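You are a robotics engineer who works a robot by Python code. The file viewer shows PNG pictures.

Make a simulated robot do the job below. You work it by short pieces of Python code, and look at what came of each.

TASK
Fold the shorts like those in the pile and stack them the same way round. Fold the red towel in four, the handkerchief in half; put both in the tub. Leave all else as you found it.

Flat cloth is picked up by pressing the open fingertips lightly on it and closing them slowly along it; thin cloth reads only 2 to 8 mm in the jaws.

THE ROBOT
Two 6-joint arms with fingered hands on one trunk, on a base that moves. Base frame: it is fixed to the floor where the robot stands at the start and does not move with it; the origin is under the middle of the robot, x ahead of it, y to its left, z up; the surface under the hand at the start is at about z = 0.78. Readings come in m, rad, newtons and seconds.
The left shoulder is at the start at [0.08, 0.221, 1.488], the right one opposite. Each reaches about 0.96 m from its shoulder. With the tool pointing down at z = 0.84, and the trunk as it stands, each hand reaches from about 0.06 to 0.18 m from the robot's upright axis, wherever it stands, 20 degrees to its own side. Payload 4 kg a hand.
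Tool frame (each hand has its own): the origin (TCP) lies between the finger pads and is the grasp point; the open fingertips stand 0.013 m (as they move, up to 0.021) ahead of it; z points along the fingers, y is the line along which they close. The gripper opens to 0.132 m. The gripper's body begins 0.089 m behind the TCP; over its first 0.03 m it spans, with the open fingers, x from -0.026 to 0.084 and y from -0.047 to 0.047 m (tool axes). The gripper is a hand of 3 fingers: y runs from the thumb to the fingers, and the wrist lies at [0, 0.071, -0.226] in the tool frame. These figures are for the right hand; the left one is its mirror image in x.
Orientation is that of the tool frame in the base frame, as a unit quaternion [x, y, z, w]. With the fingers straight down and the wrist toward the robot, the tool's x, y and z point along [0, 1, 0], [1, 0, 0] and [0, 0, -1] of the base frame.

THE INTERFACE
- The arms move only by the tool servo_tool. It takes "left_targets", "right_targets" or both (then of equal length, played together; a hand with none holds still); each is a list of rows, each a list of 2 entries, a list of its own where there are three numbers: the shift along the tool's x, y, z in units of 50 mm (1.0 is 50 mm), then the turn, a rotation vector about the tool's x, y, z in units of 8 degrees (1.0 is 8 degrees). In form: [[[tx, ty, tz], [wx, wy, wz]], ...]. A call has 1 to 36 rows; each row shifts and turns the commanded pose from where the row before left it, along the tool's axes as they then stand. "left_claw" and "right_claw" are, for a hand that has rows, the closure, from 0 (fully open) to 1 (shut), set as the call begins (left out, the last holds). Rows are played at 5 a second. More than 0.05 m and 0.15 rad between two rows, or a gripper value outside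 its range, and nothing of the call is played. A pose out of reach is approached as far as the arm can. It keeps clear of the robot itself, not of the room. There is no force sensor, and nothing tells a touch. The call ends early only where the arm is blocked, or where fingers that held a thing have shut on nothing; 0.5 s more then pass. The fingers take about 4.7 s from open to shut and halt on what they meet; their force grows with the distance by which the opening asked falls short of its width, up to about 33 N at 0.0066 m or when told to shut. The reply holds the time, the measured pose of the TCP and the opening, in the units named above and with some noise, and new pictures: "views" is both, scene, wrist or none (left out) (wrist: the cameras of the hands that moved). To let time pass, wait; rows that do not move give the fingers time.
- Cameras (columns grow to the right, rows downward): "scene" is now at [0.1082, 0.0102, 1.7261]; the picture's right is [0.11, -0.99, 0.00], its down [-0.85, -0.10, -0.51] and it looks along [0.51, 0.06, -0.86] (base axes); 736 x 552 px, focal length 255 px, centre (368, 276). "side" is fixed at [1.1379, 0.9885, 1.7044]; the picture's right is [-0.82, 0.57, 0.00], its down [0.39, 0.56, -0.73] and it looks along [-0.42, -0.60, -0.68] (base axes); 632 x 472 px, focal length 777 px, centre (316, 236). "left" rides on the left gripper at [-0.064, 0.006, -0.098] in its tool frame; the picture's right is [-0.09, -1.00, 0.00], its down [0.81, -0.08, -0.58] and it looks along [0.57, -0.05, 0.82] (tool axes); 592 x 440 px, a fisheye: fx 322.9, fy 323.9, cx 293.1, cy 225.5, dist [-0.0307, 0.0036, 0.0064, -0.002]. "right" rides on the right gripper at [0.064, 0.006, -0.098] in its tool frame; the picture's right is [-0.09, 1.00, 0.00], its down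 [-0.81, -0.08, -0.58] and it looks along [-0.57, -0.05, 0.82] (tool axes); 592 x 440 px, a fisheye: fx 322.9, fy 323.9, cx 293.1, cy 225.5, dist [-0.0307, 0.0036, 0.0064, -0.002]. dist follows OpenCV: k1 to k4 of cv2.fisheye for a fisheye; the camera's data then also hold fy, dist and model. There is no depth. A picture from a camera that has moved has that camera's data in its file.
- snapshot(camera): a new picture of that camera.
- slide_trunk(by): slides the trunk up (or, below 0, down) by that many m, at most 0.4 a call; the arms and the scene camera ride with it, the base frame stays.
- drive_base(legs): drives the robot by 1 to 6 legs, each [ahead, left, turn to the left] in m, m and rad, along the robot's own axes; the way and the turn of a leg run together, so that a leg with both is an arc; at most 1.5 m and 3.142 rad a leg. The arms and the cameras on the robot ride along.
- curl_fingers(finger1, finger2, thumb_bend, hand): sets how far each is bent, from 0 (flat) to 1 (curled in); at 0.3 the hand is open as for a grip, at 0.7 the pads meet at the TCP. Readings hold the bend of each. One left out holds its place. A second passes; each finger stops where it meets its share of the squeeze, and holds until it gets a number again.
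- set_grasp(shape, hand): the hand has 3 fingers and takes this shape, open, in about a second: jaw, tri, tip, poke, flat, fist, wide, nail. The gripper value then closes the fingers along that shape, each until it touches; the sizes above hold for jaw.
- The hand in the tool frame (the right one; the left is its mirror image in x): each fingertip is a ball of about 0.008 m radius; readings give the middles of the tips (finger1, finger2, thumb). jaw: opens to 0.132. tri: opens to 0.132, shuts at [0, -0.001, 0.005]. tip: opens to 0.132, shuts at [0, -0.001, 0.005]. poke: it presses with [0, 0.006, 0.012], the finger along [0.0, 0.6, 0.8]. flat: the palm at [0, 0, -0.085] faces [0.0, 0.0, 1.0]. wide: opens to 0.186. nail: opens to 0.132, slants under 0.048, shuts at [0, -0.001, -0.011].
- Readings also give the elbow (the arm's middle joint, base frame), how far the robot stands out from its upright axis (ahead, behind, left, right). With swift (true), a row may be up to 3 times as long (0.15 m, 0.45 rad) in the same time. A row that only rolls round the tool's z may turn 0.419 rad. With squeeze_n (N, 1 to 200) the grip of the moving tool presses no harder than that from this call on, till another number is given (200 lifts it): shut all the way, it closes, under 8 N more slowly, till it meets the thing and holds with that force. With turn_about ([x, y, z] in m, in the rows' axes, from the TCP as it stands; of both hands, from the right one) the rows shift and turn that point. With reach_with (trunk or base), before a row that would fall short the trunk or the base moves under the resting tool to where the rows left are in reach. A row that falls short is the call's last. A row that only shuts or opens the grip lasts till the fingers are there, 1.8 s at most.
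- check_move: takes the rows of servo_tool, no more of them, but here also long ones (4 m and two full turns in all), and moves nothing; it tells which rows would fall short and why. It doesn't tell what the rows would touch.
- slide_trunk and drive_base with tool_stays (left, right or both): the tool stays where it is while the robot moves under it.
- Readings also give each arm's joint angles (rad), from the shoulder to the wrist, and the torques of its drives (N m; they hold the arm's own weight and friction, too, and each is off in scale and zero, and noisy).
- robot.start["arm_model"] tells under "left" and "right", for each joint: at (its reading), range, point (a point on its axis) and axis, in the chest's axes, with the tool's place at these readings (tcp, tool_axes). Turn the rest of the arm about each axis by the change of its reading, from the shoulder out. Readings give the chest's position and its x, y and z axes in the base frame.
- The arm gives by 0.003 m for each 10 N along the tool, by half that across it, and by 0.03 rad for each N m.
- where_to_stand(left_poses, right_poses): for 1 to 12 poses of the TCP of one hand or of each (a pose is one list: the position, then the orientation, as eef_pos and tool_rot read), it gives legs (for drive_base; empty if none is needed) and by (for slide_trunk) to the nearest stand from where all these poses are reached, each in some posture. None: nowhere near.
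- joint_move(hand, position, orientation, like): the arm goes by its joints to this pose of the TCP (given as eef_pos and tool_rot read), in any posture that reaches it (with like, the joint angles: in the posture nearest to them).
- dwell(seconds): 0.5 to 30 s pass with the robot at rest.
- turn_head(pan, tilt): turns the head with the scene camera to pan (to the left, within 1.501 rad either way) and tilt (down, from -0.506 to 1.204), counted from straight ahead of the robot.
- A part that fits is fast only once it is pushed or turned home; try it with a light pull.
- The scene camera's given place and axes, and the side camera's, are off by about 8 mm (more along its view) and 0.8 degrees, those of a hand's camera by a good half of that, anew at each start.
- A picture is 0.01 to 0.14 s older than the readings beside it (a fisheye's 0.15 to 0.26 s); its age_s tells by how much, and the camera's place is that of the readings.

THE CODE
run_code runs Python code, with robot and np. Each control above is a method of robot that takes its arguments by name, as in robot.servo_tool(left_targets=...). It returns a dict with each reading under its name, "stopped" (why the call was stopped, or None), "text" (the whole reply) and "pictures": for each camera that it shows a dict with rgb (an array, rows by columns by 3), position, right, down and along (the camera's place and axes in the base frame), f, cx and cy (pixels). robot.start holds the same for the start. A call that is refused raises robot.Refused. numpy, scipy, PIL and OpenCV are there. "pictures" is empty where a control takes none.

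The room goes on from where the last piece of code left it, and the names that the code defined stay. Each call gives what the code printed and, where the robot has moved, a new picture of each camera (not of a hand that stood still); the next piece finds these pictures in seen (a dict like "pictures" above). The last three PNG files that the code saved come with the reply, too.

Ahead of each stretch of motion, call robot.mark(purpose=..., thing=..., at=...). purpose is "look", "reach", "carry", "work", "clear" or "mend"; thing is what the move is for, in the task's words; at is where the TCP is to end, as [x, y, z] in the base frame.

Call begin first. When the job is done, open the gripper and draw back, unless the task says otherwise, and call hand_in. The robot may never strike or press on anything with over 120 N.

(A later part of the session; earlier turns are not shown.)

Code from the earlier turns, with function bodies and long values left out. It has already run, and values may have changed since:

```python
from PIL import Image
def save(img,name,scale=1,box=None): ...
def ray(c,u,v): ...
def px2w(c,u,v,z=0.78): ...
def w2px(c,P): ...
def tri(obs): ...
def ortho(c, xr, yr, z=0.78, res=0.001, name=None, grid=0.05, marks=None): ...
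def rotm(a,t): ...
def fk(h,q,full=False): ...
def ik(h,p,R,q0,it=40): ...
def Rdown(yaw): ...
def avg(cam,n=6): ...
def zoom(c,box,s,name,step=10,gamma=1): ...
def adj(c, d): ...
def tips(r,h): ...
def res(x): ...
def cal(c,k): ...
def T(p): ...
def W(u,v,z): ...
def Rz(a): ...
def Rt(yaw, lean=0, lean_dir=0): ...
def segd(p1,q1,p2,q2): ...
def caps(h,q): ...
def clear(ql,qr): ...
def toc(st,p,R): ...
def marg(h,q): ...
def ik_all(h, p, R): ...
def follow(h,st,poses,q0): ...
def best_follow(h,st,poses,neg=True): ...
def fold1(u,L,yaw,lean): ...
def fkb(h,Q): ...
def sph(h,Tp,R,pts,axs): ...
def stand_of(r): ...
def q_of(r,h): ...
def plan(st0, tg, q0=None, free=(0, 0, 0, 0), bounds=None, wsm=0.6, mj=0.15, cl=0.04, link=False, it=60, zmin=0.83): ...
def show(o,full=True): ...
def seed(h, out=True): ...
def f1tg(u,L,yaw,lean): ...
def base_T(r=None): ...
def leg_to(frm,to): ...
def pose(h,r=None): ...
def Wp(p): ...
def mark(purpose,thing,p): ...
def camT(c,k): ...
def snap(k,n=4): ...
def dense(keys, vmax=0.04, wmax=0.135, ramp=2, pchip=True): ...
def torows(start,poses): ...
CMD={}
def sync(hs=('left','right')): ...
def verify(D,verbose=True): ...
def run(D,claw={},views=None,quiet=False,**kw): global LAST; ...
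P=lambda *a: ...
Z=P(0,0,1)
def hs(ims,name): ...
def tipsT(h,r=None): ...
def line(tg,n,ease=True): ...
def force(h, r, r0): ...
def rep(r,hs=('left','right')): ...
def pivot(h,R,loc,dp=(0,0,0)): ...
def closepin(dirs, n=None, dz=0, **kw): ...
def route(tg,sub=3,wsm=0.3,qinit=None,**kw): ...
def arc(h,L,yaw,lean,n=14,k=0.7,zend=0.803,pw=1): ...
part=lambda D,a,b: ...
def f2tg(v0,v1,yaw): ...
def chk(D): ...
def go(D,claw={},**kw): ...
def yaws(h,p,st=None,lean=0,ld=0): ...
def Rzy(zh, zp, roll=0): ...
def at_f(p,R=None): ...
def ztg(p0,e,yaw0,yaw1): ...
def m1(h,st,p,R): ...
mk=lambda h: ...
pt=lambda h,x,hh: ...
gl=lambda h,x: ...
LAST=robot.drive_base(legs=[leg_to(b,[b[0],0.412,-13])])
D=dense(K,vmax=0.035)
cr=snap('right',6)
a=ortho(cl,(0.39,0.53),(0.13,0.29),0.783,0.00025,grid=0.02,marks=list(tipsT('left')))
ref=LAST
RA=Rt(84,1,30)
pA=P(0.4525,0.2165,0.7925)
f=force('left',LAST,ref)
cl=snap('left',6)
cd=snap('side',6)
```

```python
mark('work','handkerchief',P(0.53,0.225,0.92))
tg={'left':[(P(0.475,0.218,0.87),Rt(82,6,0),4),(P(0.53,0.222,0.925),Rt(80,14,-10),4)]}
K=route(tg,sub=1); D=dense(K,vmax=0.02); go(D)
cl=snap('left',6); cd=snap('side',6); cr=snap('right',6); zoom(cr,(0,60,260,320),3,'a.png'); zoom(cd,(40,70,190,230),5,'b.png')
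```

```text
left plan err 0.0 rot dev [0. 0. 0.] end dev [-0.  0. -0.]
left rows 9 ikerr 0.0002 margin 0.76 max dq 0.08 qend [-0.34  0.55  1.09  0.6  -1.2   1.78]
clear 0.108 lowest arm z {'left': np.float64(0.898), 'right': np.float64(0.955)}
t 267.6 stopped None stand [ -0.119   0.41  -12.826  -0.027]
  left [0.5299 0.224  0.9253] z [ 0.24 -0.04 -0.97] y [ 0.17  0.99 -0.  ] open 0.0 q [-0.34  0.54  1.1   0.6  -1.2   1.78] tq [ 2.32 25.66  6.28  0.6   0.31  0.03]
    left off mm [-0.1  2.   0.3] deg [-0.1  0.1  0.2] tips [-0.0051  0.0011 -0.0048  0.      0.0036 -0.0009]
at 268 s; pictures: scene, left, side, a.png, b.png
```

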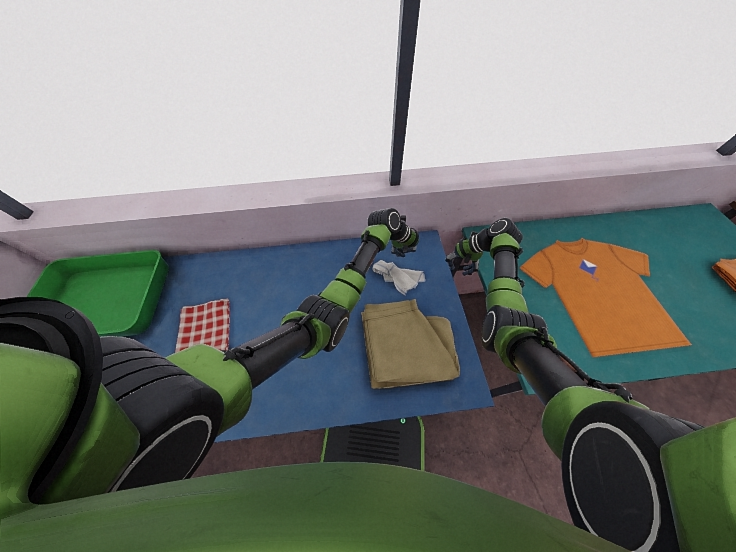

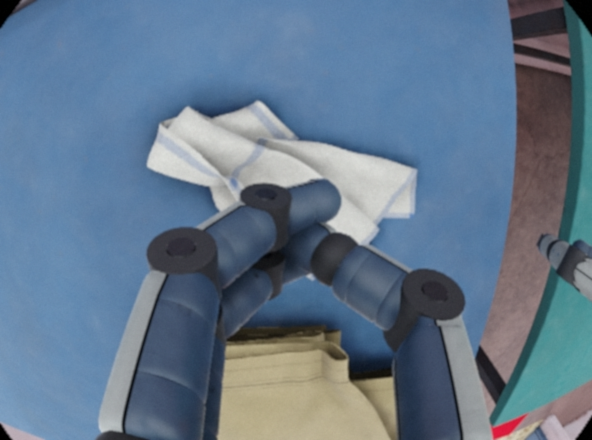

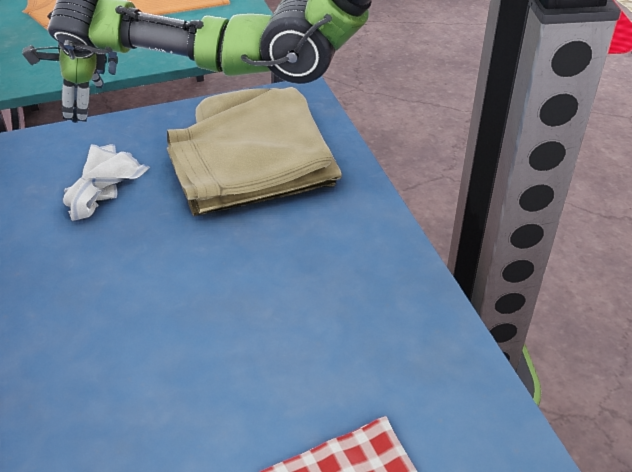

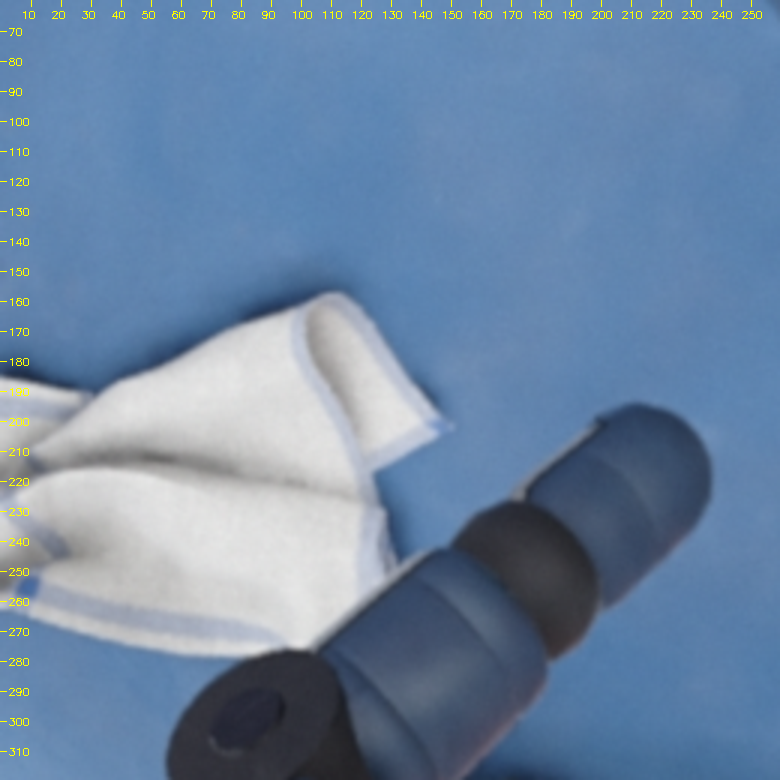

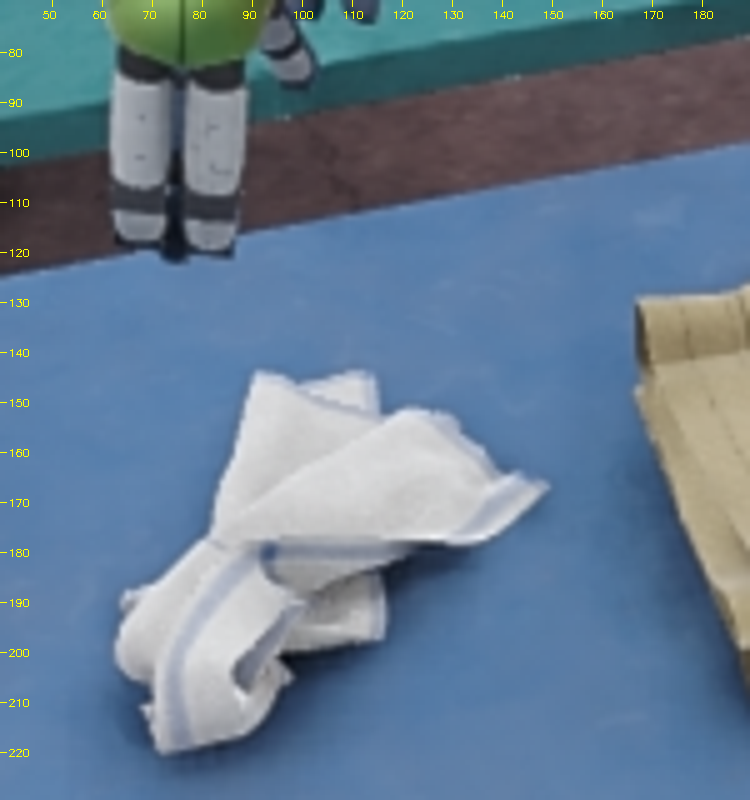

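```python
mark('mend','handkerchief',P(0.45,0.214,0.794))
RA=Rt(127,1,127); pA=P(0.451,0.214,0.7925)
K={'left':[CMD['left'],(P(0.475,0.216,0.865),Rt(112,4,0)),(pA+Z*0.04,RA)]}
D=dense(K,vmax=0.03); go(D,{'left':0.78})
cl=snap('left',6); cd=snap('side',6); cs=snap('scene',6)
a=ortho(cl,(0.39,0.53),(0.13,0.29),0.783,0.00025,grid=0.02,marks=list(tipsT('left')))
b=ortho(cd,(0.39,0.53),(0.13,0.29),0.783,0.00025,grid=0.02,marks=list(tipsT('left')))
hs([a,b],'a.png')
```

```text
left rows 9 ikerr 0.0002 margin 0.17 max dq 0.17 qend [-0.48  0.44  1.02  0.2  -0.8   2.83]
clear 0.104 lowest arm z {'left': np.float64(0.912), 'right': np.float64(0.955)}
t 270.1 stopped None stand [ -0.119   0.41  -12.826  -0.027]
  left [0.4503 0.2153 0.833 ] z [-0.01  0.01 -1.  ] y [-0.6   0.8   0.02] open 0.0294 q [-0.48  0.43  1.03  0.2  -0.8   2.82] tq [ 1.94 22.09  6.37  0.22  0.42  0.05]
    left off mm [-0.7  1.3  0.5] deg [ 0.   0.1 -0.2] tips [ 0.0232  0.0064  0.0221  0.0053 -0.0242  0.0039]
at 270 s; pictures: scene, left, side, a.png
```

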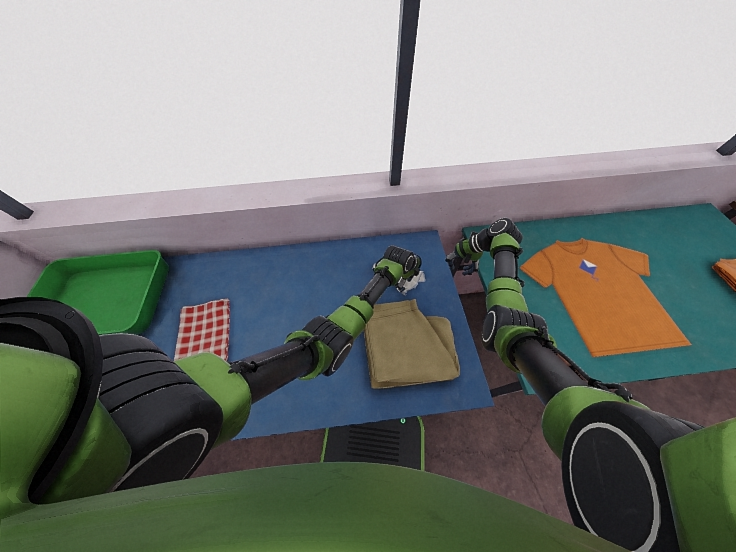

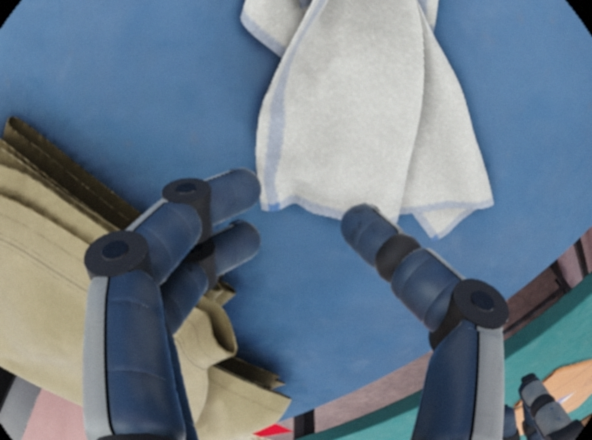

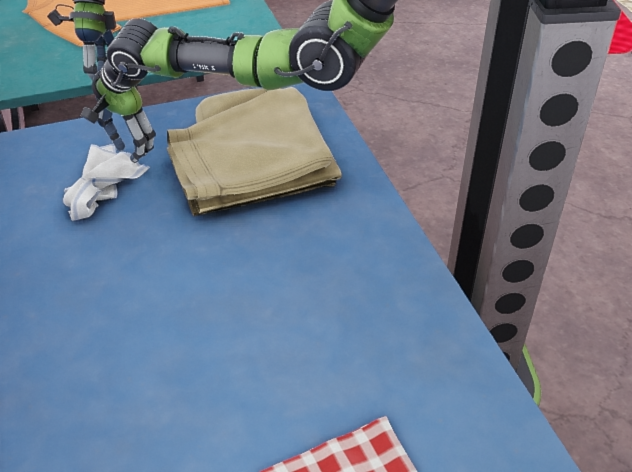

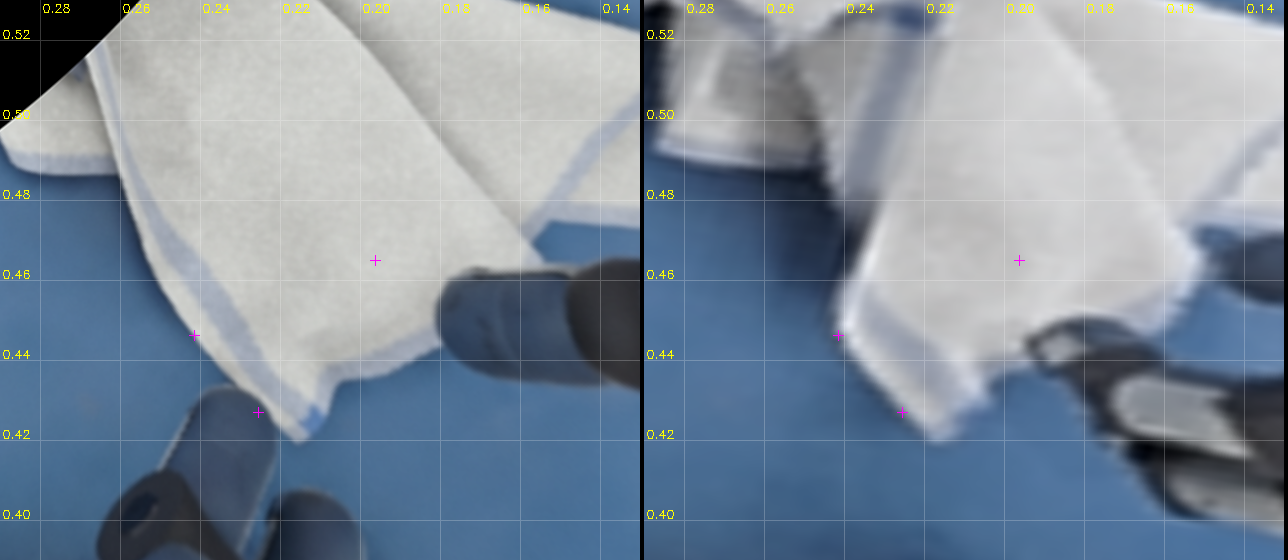

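```python
ref=LAST
RA=Rt(127,0,127); pA=P(0.4542,0.2098,0.792)
go(line({'left':(pA,RA)},5))
f=force('left',LAST,ref); print(f.round(1),tipsT('left').round(4))
cl=snap('left'); zoom(cl,(200,100,420,300),3,'a.png')
```

```text
left rows 5 ikerr 0.0002 margin 0.21 max dq 0.07 qend [-0.48  0.5   0.8   0.25 -0.63  2.76]
clear 0.109 lowest arm z {'left': np.float64(0.87), 'right': np.float64(0.954)}
t 271.5 stopped None stand [ -0.12    0.41  -12.826  -0.027]
  left [0.454  0.2106 0.7951] z [ 0. -0. -1.] y [-0.6  0.8 -0. ] open 0.0294 q [-0.48  0.49  0.82  0.25 -0.63  2.76] tq [ 2.74 18.74  3.11  0.28  0.3  -0.02]
    left off mm [-0.2  0.8  3.1] deg [-0.2 -0.2 -0.2] tips [ 0.0215  0.0054  0.0221  0.0053 -0.0231  0.0037]
[-1.7  2.   9.8] [[0.451  0.2351 0.7896]
 [0.4307 0.2207 0.7897]
 [0.4681 0.1922 0.7915]]
at 272 s; pictures: scene, left, side, a.png
```

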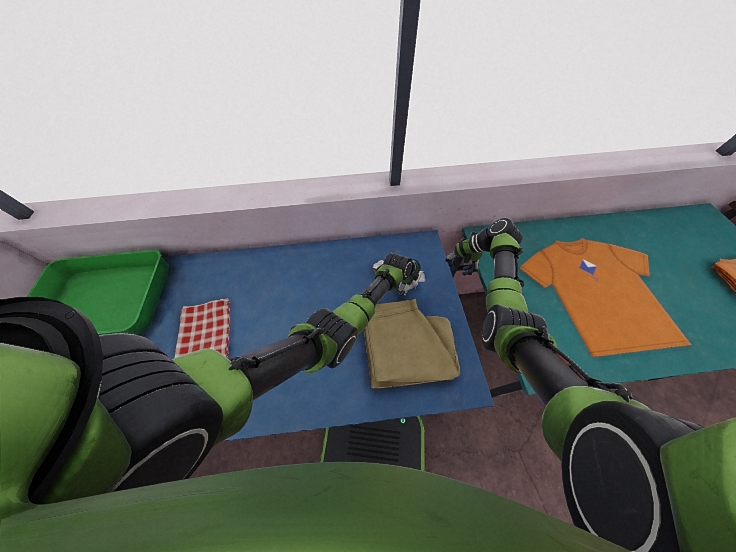

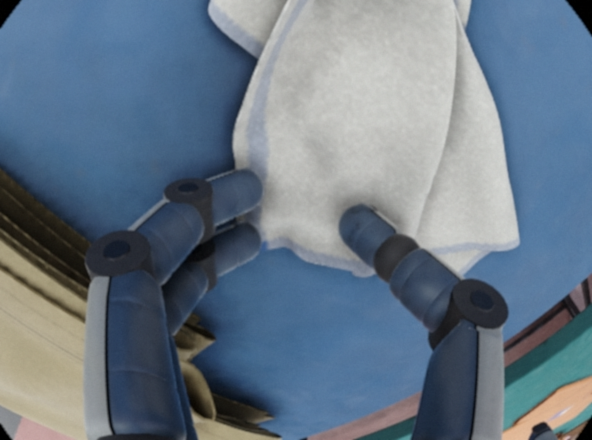

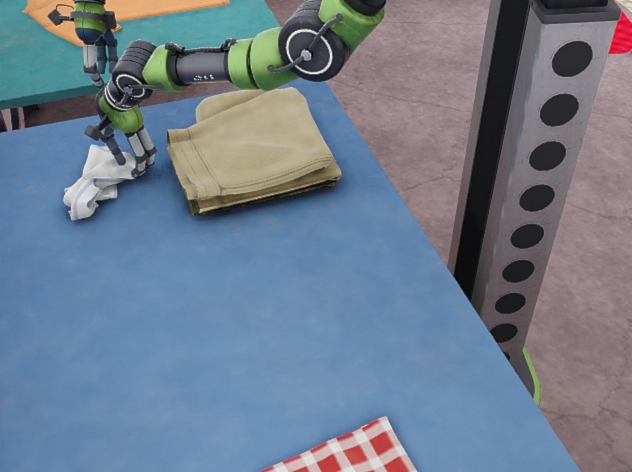

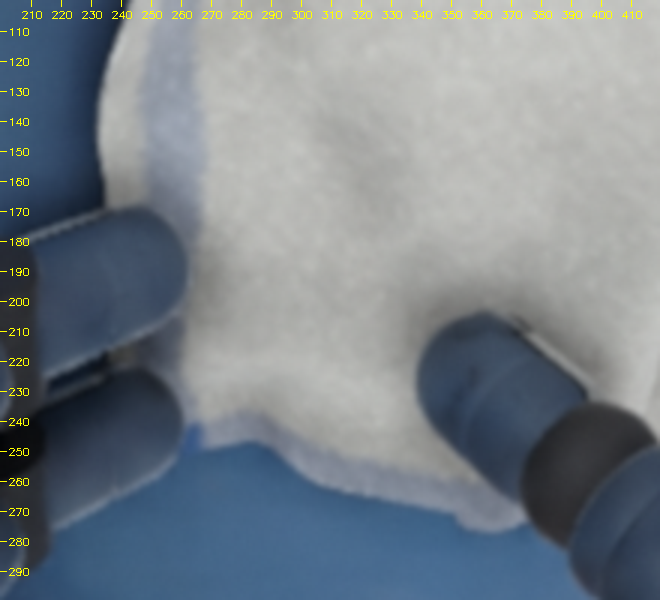

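```python
closepin({'left':-1},n=6,squeeze_n=12)
print(force('left',LAST,ref).round(1),tipsT('left').round(4))
cl=snap('left'); zoom(cl,(200,100,420,300),3,'a.png')
```

```text
t 273.6 stopped None stand [ -0.12    0.41  -12.826  -0.027]
  left [0.4623 0.2008 0.796 ] z [ 0.01 -0.   -1.  ] y [-0.6  0.8 -0. ] open 0.0 q [-0.48  0.54  0.74  0.25 -0.6   2.76] tq [ 1.79 17.16  3.07  0.19  0.06  0.07]
    left off mm [1.1 0.3 4. ] deg [-0.1 -0.3 -0.2] tips [ 0.0039  0.0069  0.0041  0.0062 -0.0072  0.0051]
[-0.8  1.3  9.8] [[0.4696 0.2111 0.7891]
 [0.4504 0.197  0.7897]
 [0.4666 0.1949 0.7909]]
at 274 s; pictures: scene, left, side, a.png
```

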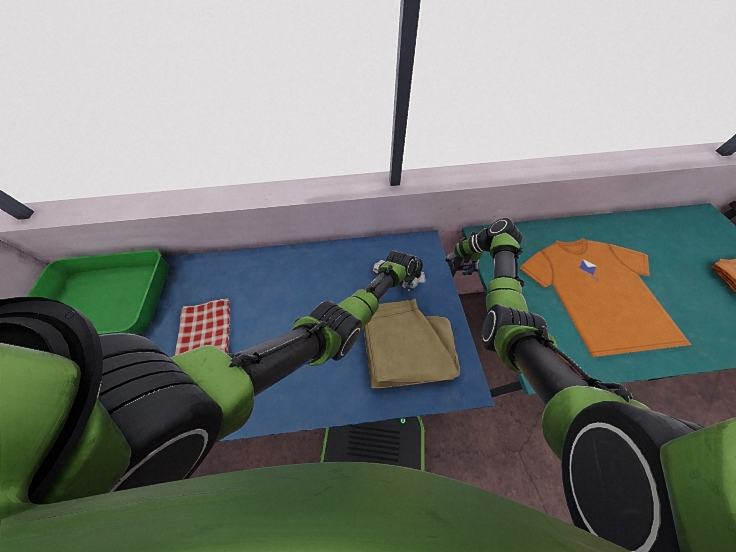

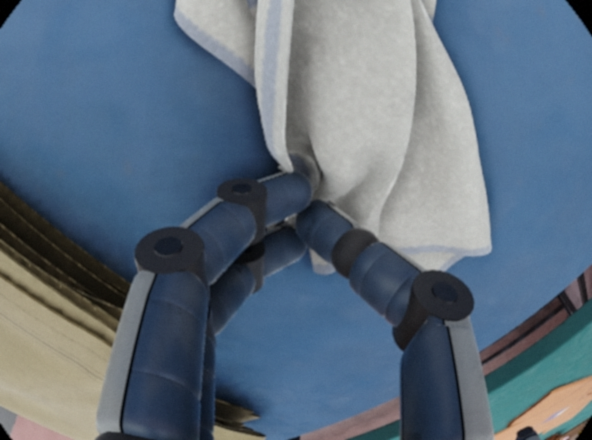

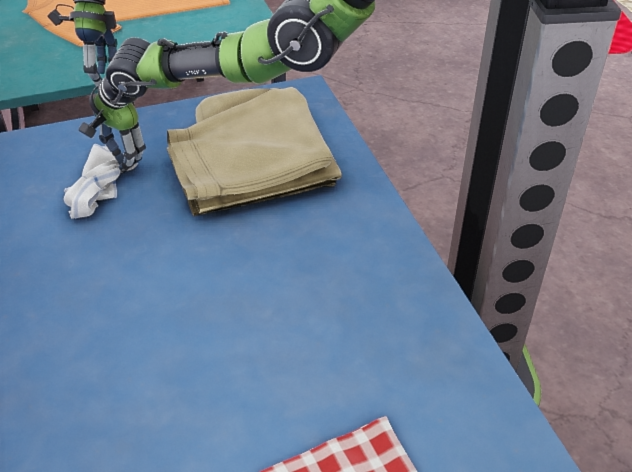

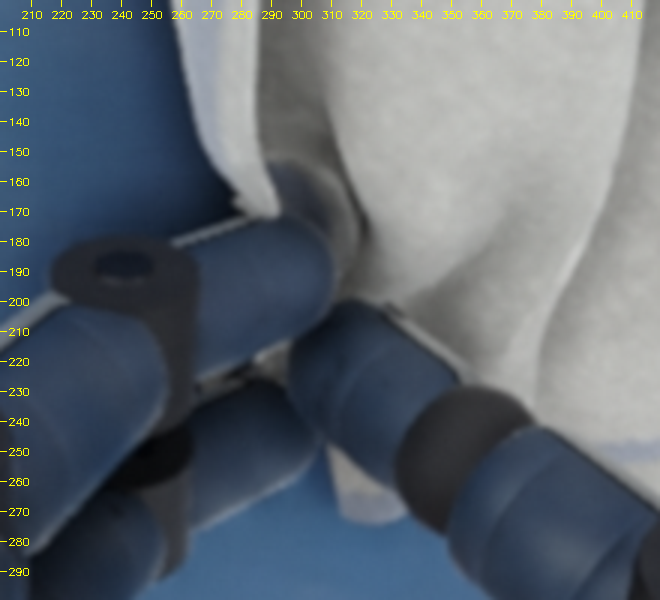

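```python
mark('work','handkerchief',P(0.50,0.215,0.885))
K={'left':[CMD['left'],(CMD['left'][0]+P(0.002,0.001,0.025),Rt(125)),(P(0.495,0.213,0.885),Rt(112,6,0))]}
D=dense(K,vmax=0.016); go(D)
cl=snap('left',6); cd=snap('side',6); cr=snap('right',6); zoom(cr,(0,60,260,320),3,'a.png'); zoom(cd,(40,70,190,230),5,'b.png')
```

```text
left rows 9 ikerr 0.0002 margin 0.28 max dq 0.07 qend [-0.42  0.48  1.08  0.37 -0.91  2.43]
clear 0.096 lowest arm z {'left': np.float64(0.874), 'right': np.float64(0.955)}
t 275.9 stopped None stand [ -0.119   0.41  -12.826  -0.027]
  left [0.4942 0.2141 0.8851] z [ 0.1  0.  -1. ] y [-0.37  0.93 -0.03] open 0.0 q [-0.42  0.48  1.1   0.37 -0.92  2.43] tq [ 3.02 23.92  5.96  0.5   0.3  -0.03]
    left off mm [-0.8  1.1  0.1] deg [ 0.1  0.3 -0.2] tips [ 0.0043  0.0072  0.0041  0.0062 -0.0072  0.0051]
at 276 s; pictures: scene, left, side, a.png, b.png
```

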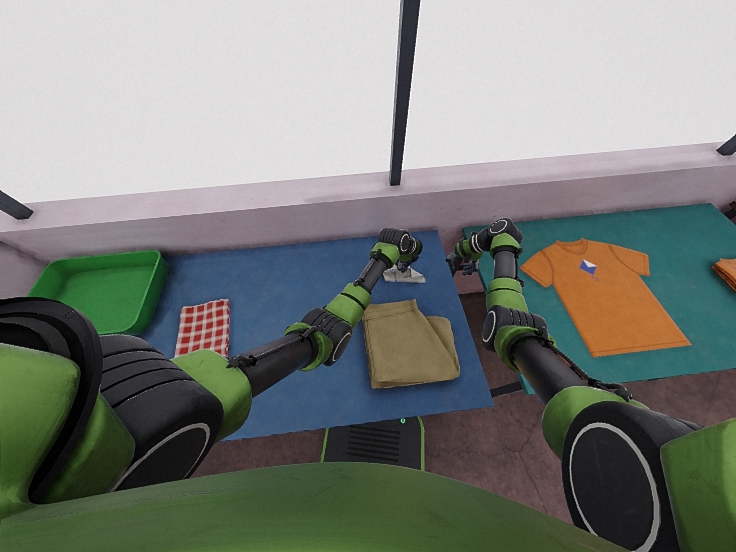

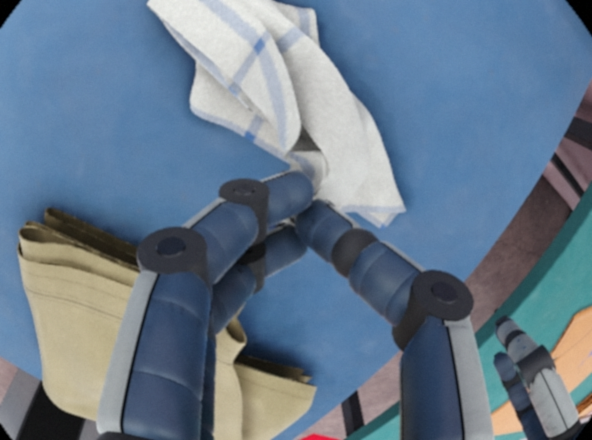

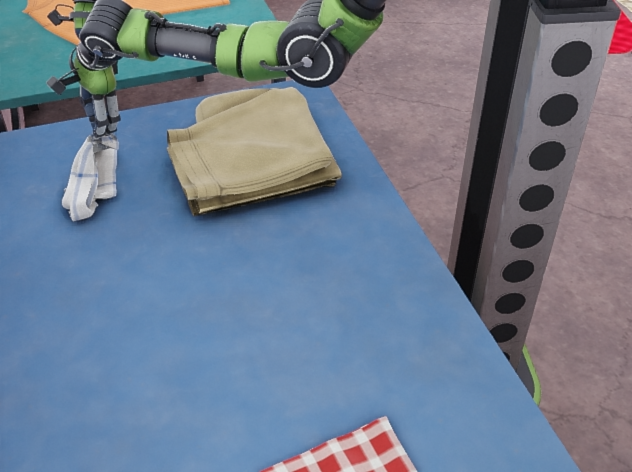

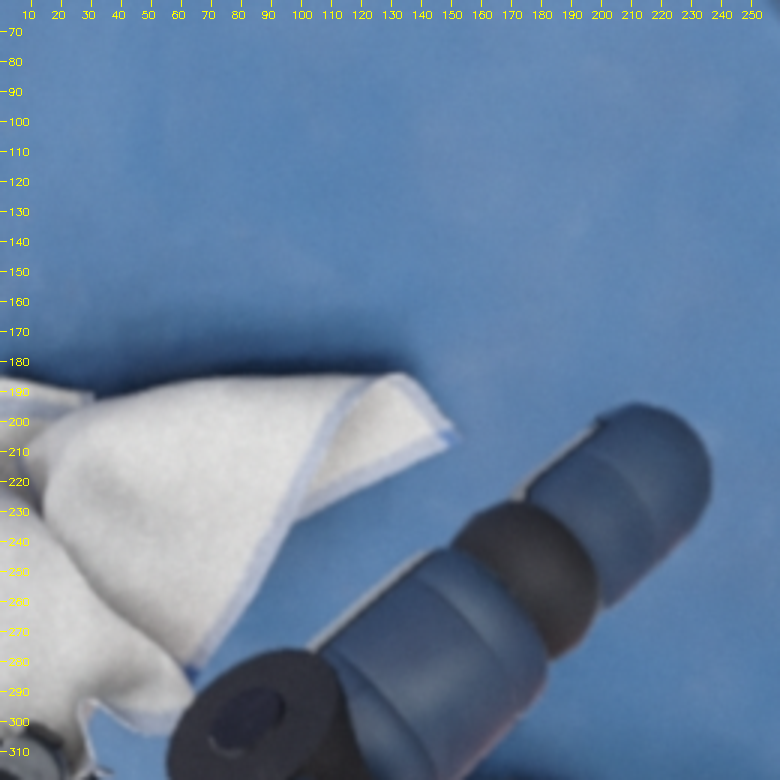

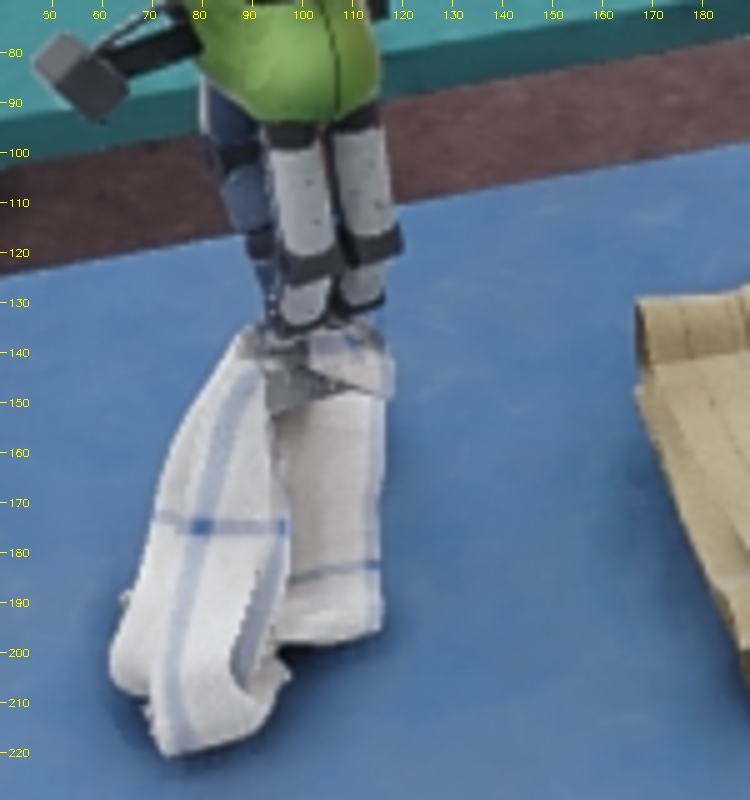

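```python
tg={'left':[(P(0.545,0.205,0.895),Rt(100,14,-10),3),(P(0.60,0.19,0.865),Rt(88,24,-20),3)]}
K=route(tg,sub=1); D=dense(K,vmax=0.018); go(D)
cl=snap('left',6); cd=snap('side',6); cr=snap('right',6); cs=snap('scene',6); zoom(cr,(0,40,260,300),3,'a.png'); zoom(cd,(10,90,170,240),5,'b.png')
a=ortho(cr,(0.42,0.66),(0.06,0.36),0.783,0.0005); b=ortho(cl,(0.42,0.66),(0.06,0.36),0.783,0.0005); hs([a,b],'c.png')
```

```text
left plan err 0.0001 rot dev [1. 2. 1.] end dev [-1. -2. -1.]
left rows 9 ikerr 0.0001 margin 0.25 max dq 0.19 qend [-0.34  0.77  0.44  0.93 -0.61  1.33]
clear 0.103 lowest arm z {'left': np.float64(0.931), 'right': np.float64(0.954)}
t 278.3 stopped None stand [ -0.119   0.41  -12.826  -0.027]
  left [0.6008 0.1905 0.8636] z [ 0.42 -0.13 -0.9 ] y [ 0.04  0.99 -0.12] open 0.0 q [-0.34  0.78  0.42  0.94 -0.6   1.32] tq [ 2.25 28.54  5.87  0.56  0.13  0.06]
    left off mm [ 0.8  0.5 -1.4] deg [0.1 0.2 0. ] tips [ 0.0043  0.0072  0.0041  0.0062 -0.0068  0.005 ]
at 278 s; pictures: scene, left, side, a.png, b.png, c.png
```

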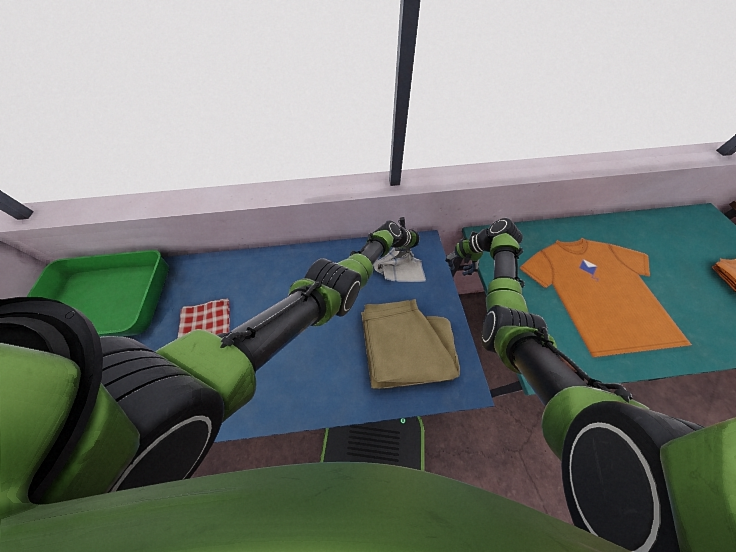

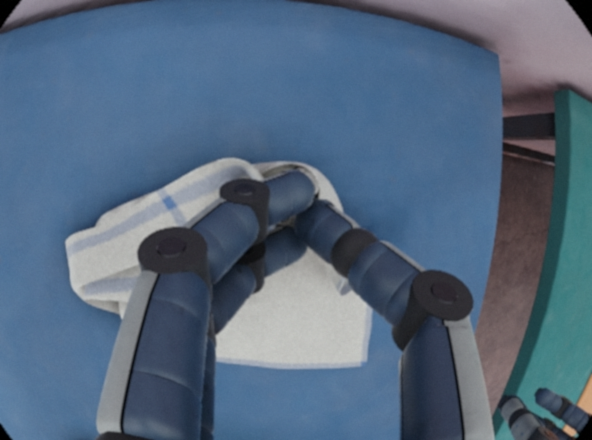

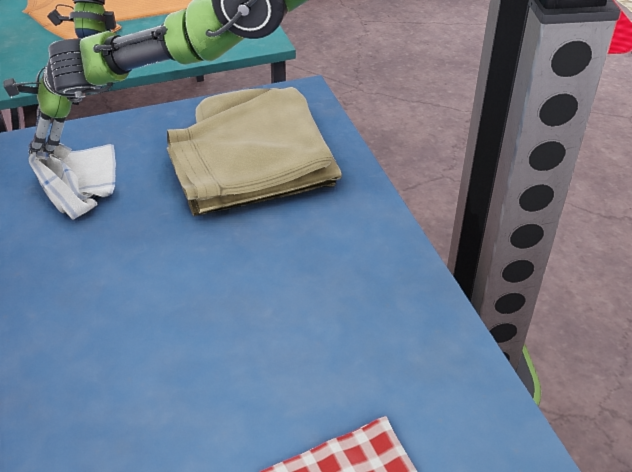

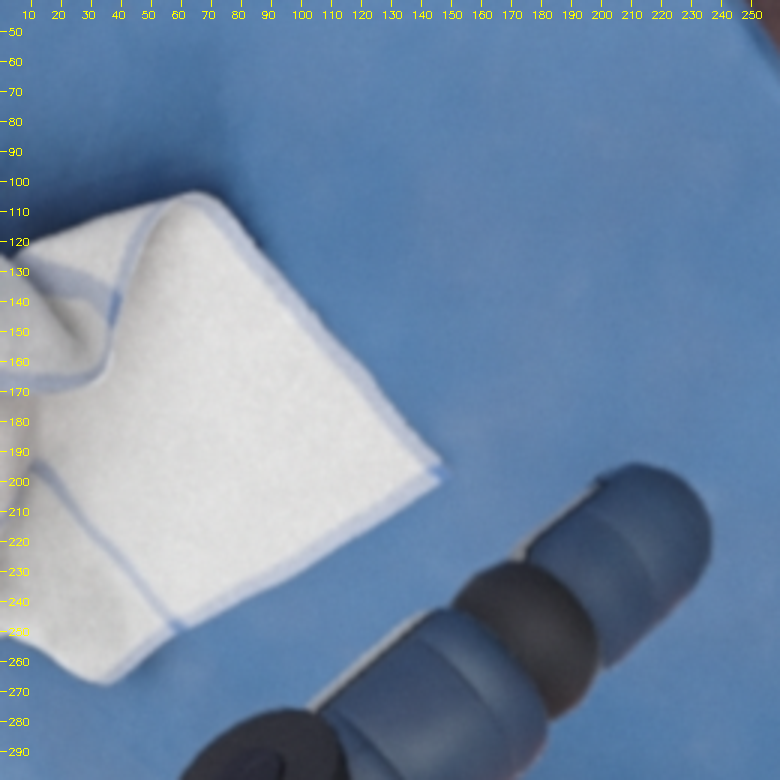

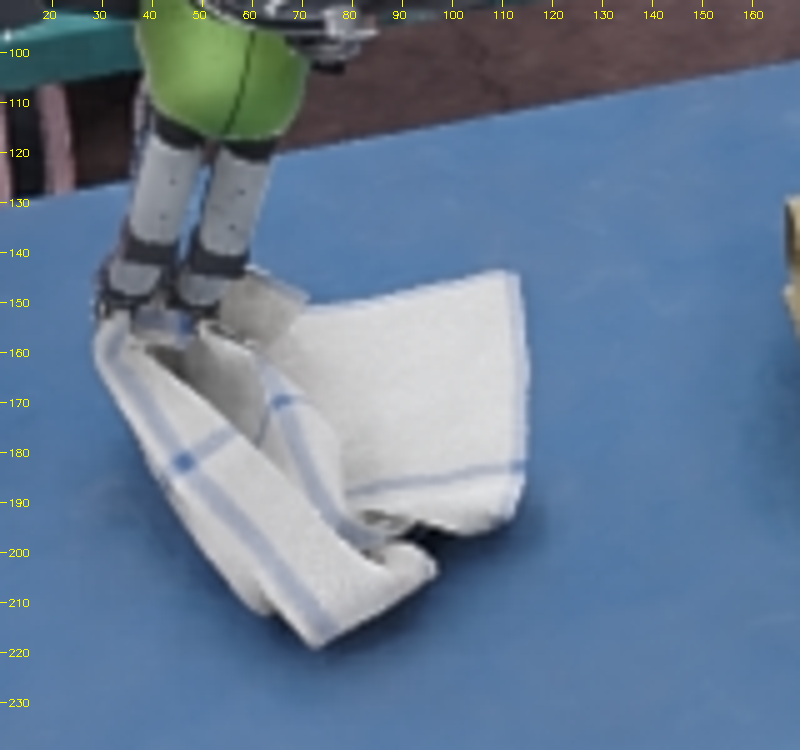

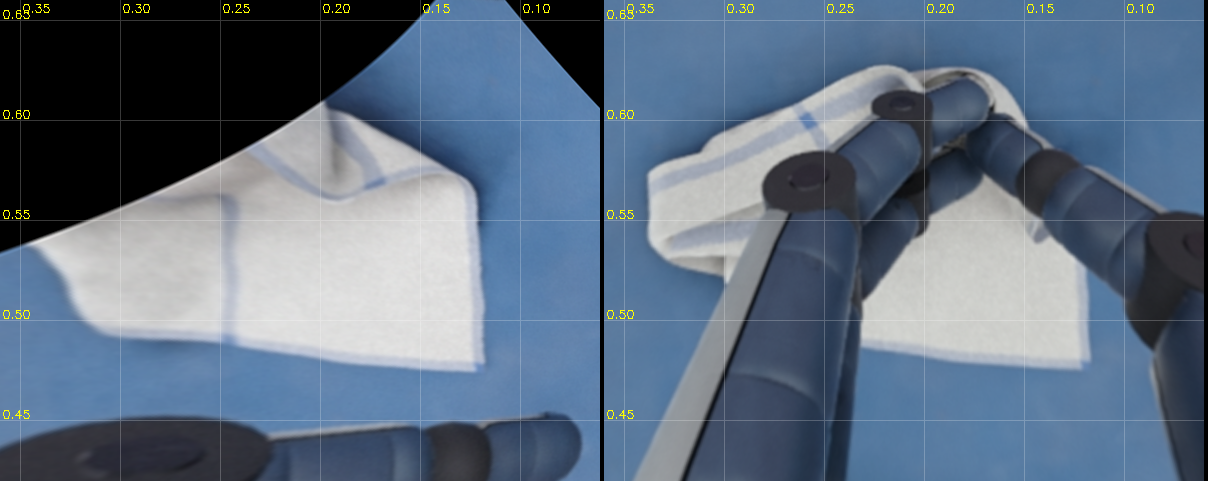

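```python
RB=Rt(-92,0,0); pB=P(0.497,0.1425,0.792)
mark('reach','handkerchief',pB)
tg={'left':[(P(0.60,0.205,0.866),Rt(86,28,-40),1.5),(P(0.598,0.218,0.868),Rt(85,32,-55),1.5)],
    'right':[(P(0.485,0.09,0.855),Rt(-100),5),(pB+Z*0.03,RB,30)]}
K=route(tg,sub=1,cl=0.04); D=dense(K,vmax=0.028); verify(D)
st=stand_of(LAST); print(m1('right',st,pB,RB))
D2={'left':D['left']+[D['left'][-1]],'right':D['right']+[(pB,RB)]}; verify(D2); print(chk(D2))
```

```text
left plan err 0.0 rot dev [2. 1. 1.] end dev [-2. -1. -1.]
right plan err 0.0025 rot dev [0. 1. 0.] end dev [-0.  1.  0.]
left rows 8 ikerr 0.0001 margin 0.26 max dq 0.07 qend [-0.19  0.73  0.44  1.34 -0.88  0.99]
right rows 8 ikerr 0.0025 margin 0.07 max dq 0.25 qend [-0.05  0.85  0.25  0.72 -1.3   1.16]
clear 0.043 lowest arm z {'left': np.float64(0.93), 'right': np.float64(0.903)}
--
left rows 9 ikerr 0.0001 margin 0.26 max dq 0.07 qend [-0.19  0.73  0.44  1.34 -0.88  0.99]
right rows 9 ikerr 0.0209 margin 0.07 max dq 0.37 qend [-0.05  0.64  0.62  0.68 -1.41  1.27]
clear 0.043 lowest arm z {'left': np.float64(0.93), 'right': np.float64(0.89)}
check: right hand would fall short: row 8, 9 (row 8: the arm is stretched; short by 0.007 m and 0.017 rad; the last pose is in reach with the trunk moved by -0.15 m; with reach_with the robot looks for a place from which the rows are in reach)
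left fingertips at the last pose, as now bent (base frame): [[0.913, -0.193, 0.865], [0.891, -0.187, 0.857], [0.898, -0.198, 0.866]]
right fingertips at the last pose, as now bent (base frame): [[0.785, -0.262, 0.788], [0.762, -0.254, 0.788], [0.789, -0.211, 0.789]]
False
at 278 s; pictures: scene, side
```

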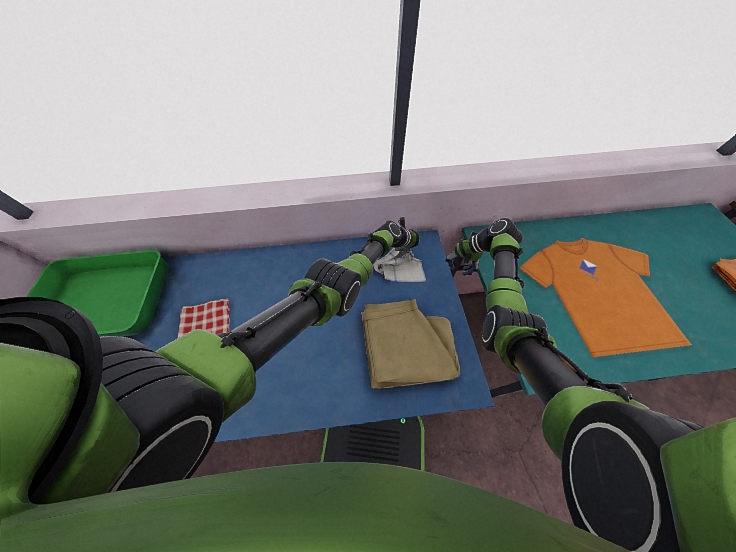

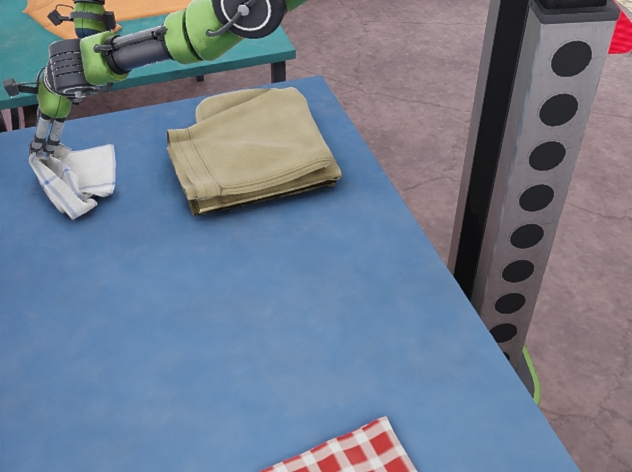

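```python
for dz in (0,-0.03,-0.05):
    print(dz,[(y,ln,m1('right',st+[0,0,0,dz],P(0.497,0.143,0.792),Rt(y,ln,y+90))) for y in (-95,-103,-110,-116) for ln in (0,3)])
```

```text
0 [(-95, 0, '--'), (-95, 3, '--'), (-103, 0, '--'), (-103, 3, '0.16(q4 0.34)'), (-110, 0, '0.03(q4 0.21)'), (-110, 3, '0.33(q4 0.51)'), (-116, 0, '0.26(q4 0.44)'), (-116, 3, '0.42(q4 0.60)')]
-0.03 [(-95, 0, '0.18(q4 0.36)'), (-95, 3, '0.38(q4 0.57)'), (-103, 0, '0.36(q4 0.55)'), (-103, 3, '0.49(q4 0.68)'), (-110, 0, '0.46(q4 0.65)'), (-110, 3, '0.57(q4 0.75)'), (-116, 0, '0.53(q4 0.72)'), (-116, 3, '0.62(q4 0.81)')]
-0.05 [(-95, 0, '0.42(q4 0.60)'), (-95, 3, '0.53(q4 0.72)'), (-103, 0, '0.52(q4 0.70)'), (-103, 3, '0.62(q4 0.80)'), (-110, 0, '0.59(q4 0.78)'), (-110, 3, '0.68(q4 0.86)'), (-116, 0, '0.65(q4 0.83)'), (-116, 3, '0.73(q4 0.91)')]
at 278 s; pictures: none, as the robot has not moved
```

```python
RB=Rt(-97,0,0); pB=P(0.498,0.1435,0.792)
tg={'left':[(P(0.60,0.205,0.874),Rt(86,28,-40),1.5),(P(0.598,0.218,0.884),Rt(85,32,-55),1.5)],
    'right':[(P(0.485,0.09,0.865),Rt(-104),5),(pB+Z*0.062,RB,30)]}
K=route(tg,sub=1,cl=0.04); D=dense(K,vmax=0.028)
go(D,{'right':0.825})
LAST=robot.slide_trunk(by=-0.035); rep(LAST); sync()
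cr=snap('right',6)
ortho(cr,(0.45,0.57),(0.09,0.22),0.782,0.0002,'a.png',grid=0.02,marks=list(tipsT('right')))
print(tipsT('right').round(4),LAST['right_fingertips']); verify(line({'right':(pB,RB)},4))
```

```text
left plan err 0.0 rot dev [1. 0. 0.] end dev [-1. -0. -0.]
right plan err 0.0 rot dev [0. 0. 0.] end dev [-0.  0.  0.]
left rows 7 ikerr 0.0001 margin 0.30 max dq 0.08 qend [-0.18  0.7   0.55  1.29 -0.94  1.08]
right rows 7 ikerr 0.0001 margin 0.49 max dq 0.06 qend [-0.05  0.68  0.68  0.7  -1.44  1.39]
clear 0.042 lowest arm z {'left': np.float64(0.933), 'right': np.float64(0.933)}
t 281.1 stopped None stand [ -0.118   0.411 -12.826  -0.027]
  left [0.5972 0.2193 0.8833] z [ 0.31 -0.42 -0.85] y [ 0.15  0.91 -0.39] open 0.0 q [-0.18  0.68  0.56  1.29 -0.94  1.08] tq [ 2.24 27.08  5.27  1.04  0.05  0.02]
  right [0.4975 0.1441 0.8546] z [-0. -0. -1.] y [-0.12 -0.99  0.  ] open 0.0228 q [-0.05  0.67  0.69  0.7  -1.45  1.4 ] tq [ 0.23 19.45  7.04  0.36  0.03 -0.12]
    left off mm [-0.8  1.3 -0.7] deg [-0.   0.  -0.1] tips [ 0.0043  0.0072  0.0041  0.0062 -0.0056  0.004 ]
    right off mm [-0.5  0.6  0.6] deg [-0.1  0.2  0. ] tips [ 0.0196  0.0051  0.0189  0.006  -0.0211  0.0035]
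t 282.4 stopped None stand [ -0.119   0.411 -12.826  -0.062]
  left [0.5966 0.2197 0.8489] z [ 0.31 -0.42 -0.85] y [ 0.15  0.91 -0.39] open 0.0 q [-0.18  0.68  0.58  1.28 -0.94  1.09] tq [ 2.64 28.05  5.58  1.07  0.1  -0.03]
  right [0.4971 0.1444 0.8195] z [-0. -0. -1.] y [-0.12 -0.99  0.  ] open 0.0228 q [-0.05  0.67  0.7   0.7  -1.45  1.4 ] tq [ 0.08 19.13  7.2   0.38  0.12 -0.21]
[[0.5059 0.1236 0.8144]
 [0.4831 0.1271 0.8136]
 [0.4999 0.1654 0.8159]] [[0.0113, 0.0196, 0.0051], [-0.0118, 0.0189, 0.006], [0.0002, -0.0211, 0.0035]]
right rows 4 ikerr 0.0002 margin 0.24 max dq 0.09 qend [-0.05  0.77  0.43  0.72 -1.32  1.28]
clear 0.042 lowest arm z {'left': np.float64(0.91), 'right': np.float64(0.872)}
at 282 s; pictures: scene, right, left, side, a.png
```

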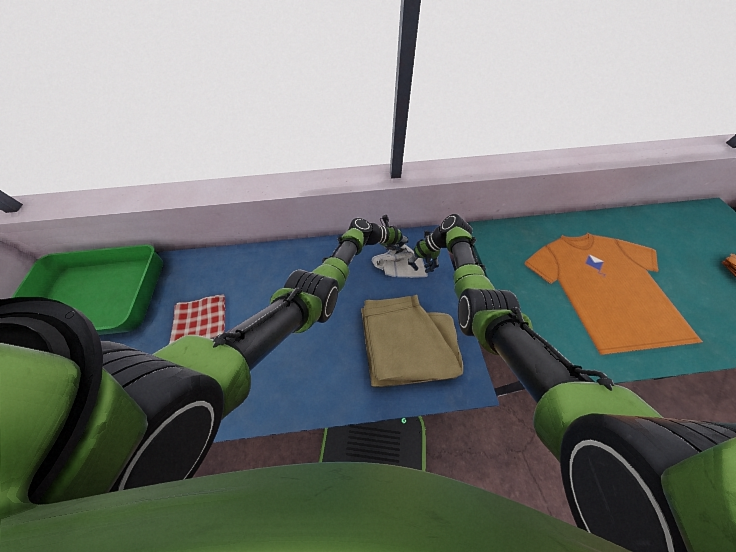

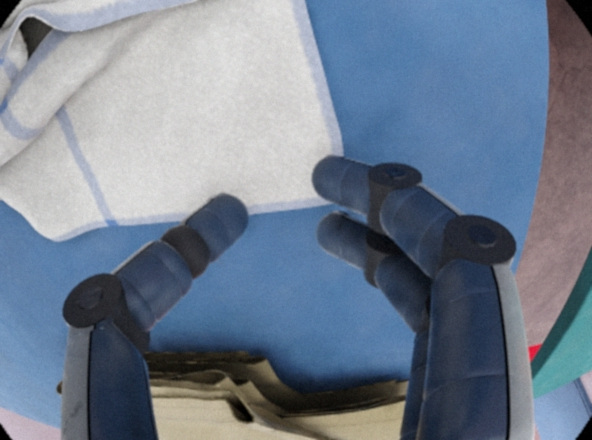

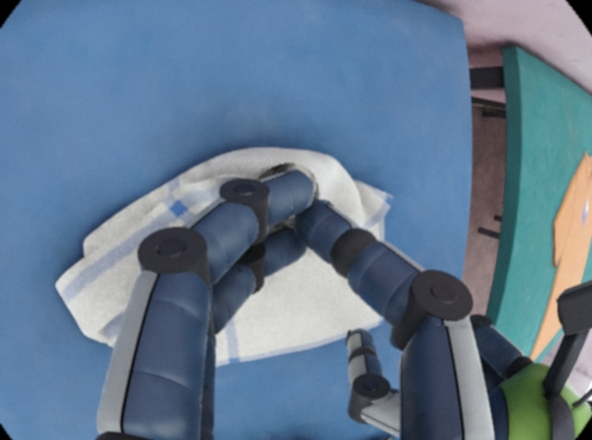

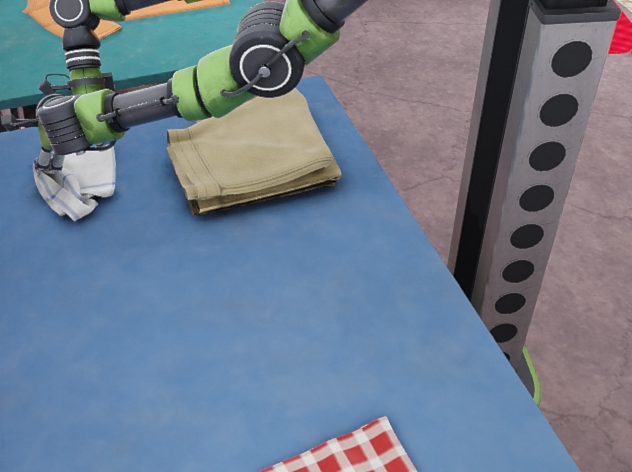

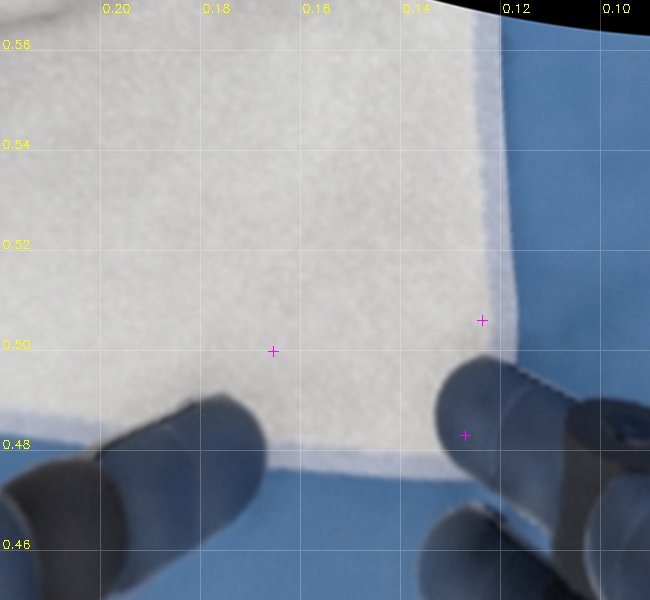

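```python
ref=LAST
RB=Rt(-96,2.2,-96); pB=P(0.498,0.1395,0.7922)
go(line({'right':(pB,RB)},5))
f=force('right',LAST,ref); print(f.round(1),tipsT('right').round(4))
cr=snap('right'); zoom(cr,(180,100,400,300),3,'a.png')
if f[2]>3:
    closepin({'right':-1},n=5,squeeze_n=12); print(force('right',LAST,ref).round(1),tipsT('right').round(4))
    cr=snap('right'); zoom(cr,(180,100,400,300),3,'b.png')
```

```text
right rows 5 ikerr 0.0001 margin 0.25 max dq 0.07 qend [-0.05  0.77  0.44  0.68 -1.32  1.29]
clear 0.041 lowest arm z {'left': np.float64(0.91), 'right': np.float64(0.872)}
t 283.9 stopped None stand [ -0.12    0.411 -12.826  -0.062]
  right [0.5003 0.1403 0.7956] z [-0.   -0.03 -1.  ] y [-0.1  -0.99  0.03] open 0.0234 q [-0.05  0.77  0.44  0.69 -1.33  1.29] tq [ 2.39 15.8   4.48 -0.53  0.74 -0.31]
    right off mm [2.3 0.8 3.4] deg [ 0.4 -0.   0.1] tips [ 0.0196  0.0051  0.0189  0.006  -0.0198  0.0033]
[-1.1  2.5  8.9] [[0.5095 0.1195 0.7911]
 [0.4866 0.1225 0.7902]
 [0.5025 0.1598 0.7917]]
t 285.8 stopped None stand [ -0.12    0.411 -12.826  -0.062]
  right [0.5023 0.1473 0.7953] z [-0.   -0.04 -1.  ] y [-0.1  -0.99  0.04] open 0.0 q [-0.07  0.77  0.44  0.69 -1.31  1.3 ] tq [ 0.02 14.44  4.17 -0.07  0.29 -0.18]
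    right off mm [ 3.4 -0.8  3.4] deg [ 0.1 -0.1  0.1] tips [ 0.0041  0.0053  0.0048  0.0049 -0.0052  0.0036]
[-0.2 -0.3  9. ] [[0.5139 0.1418 0.7902]
 [0.4897 0.1436 0.7906]
 [0.503  0.1523 0.7915]]
at 286 s; pictures: scene, right, side, a.png, b.png
```

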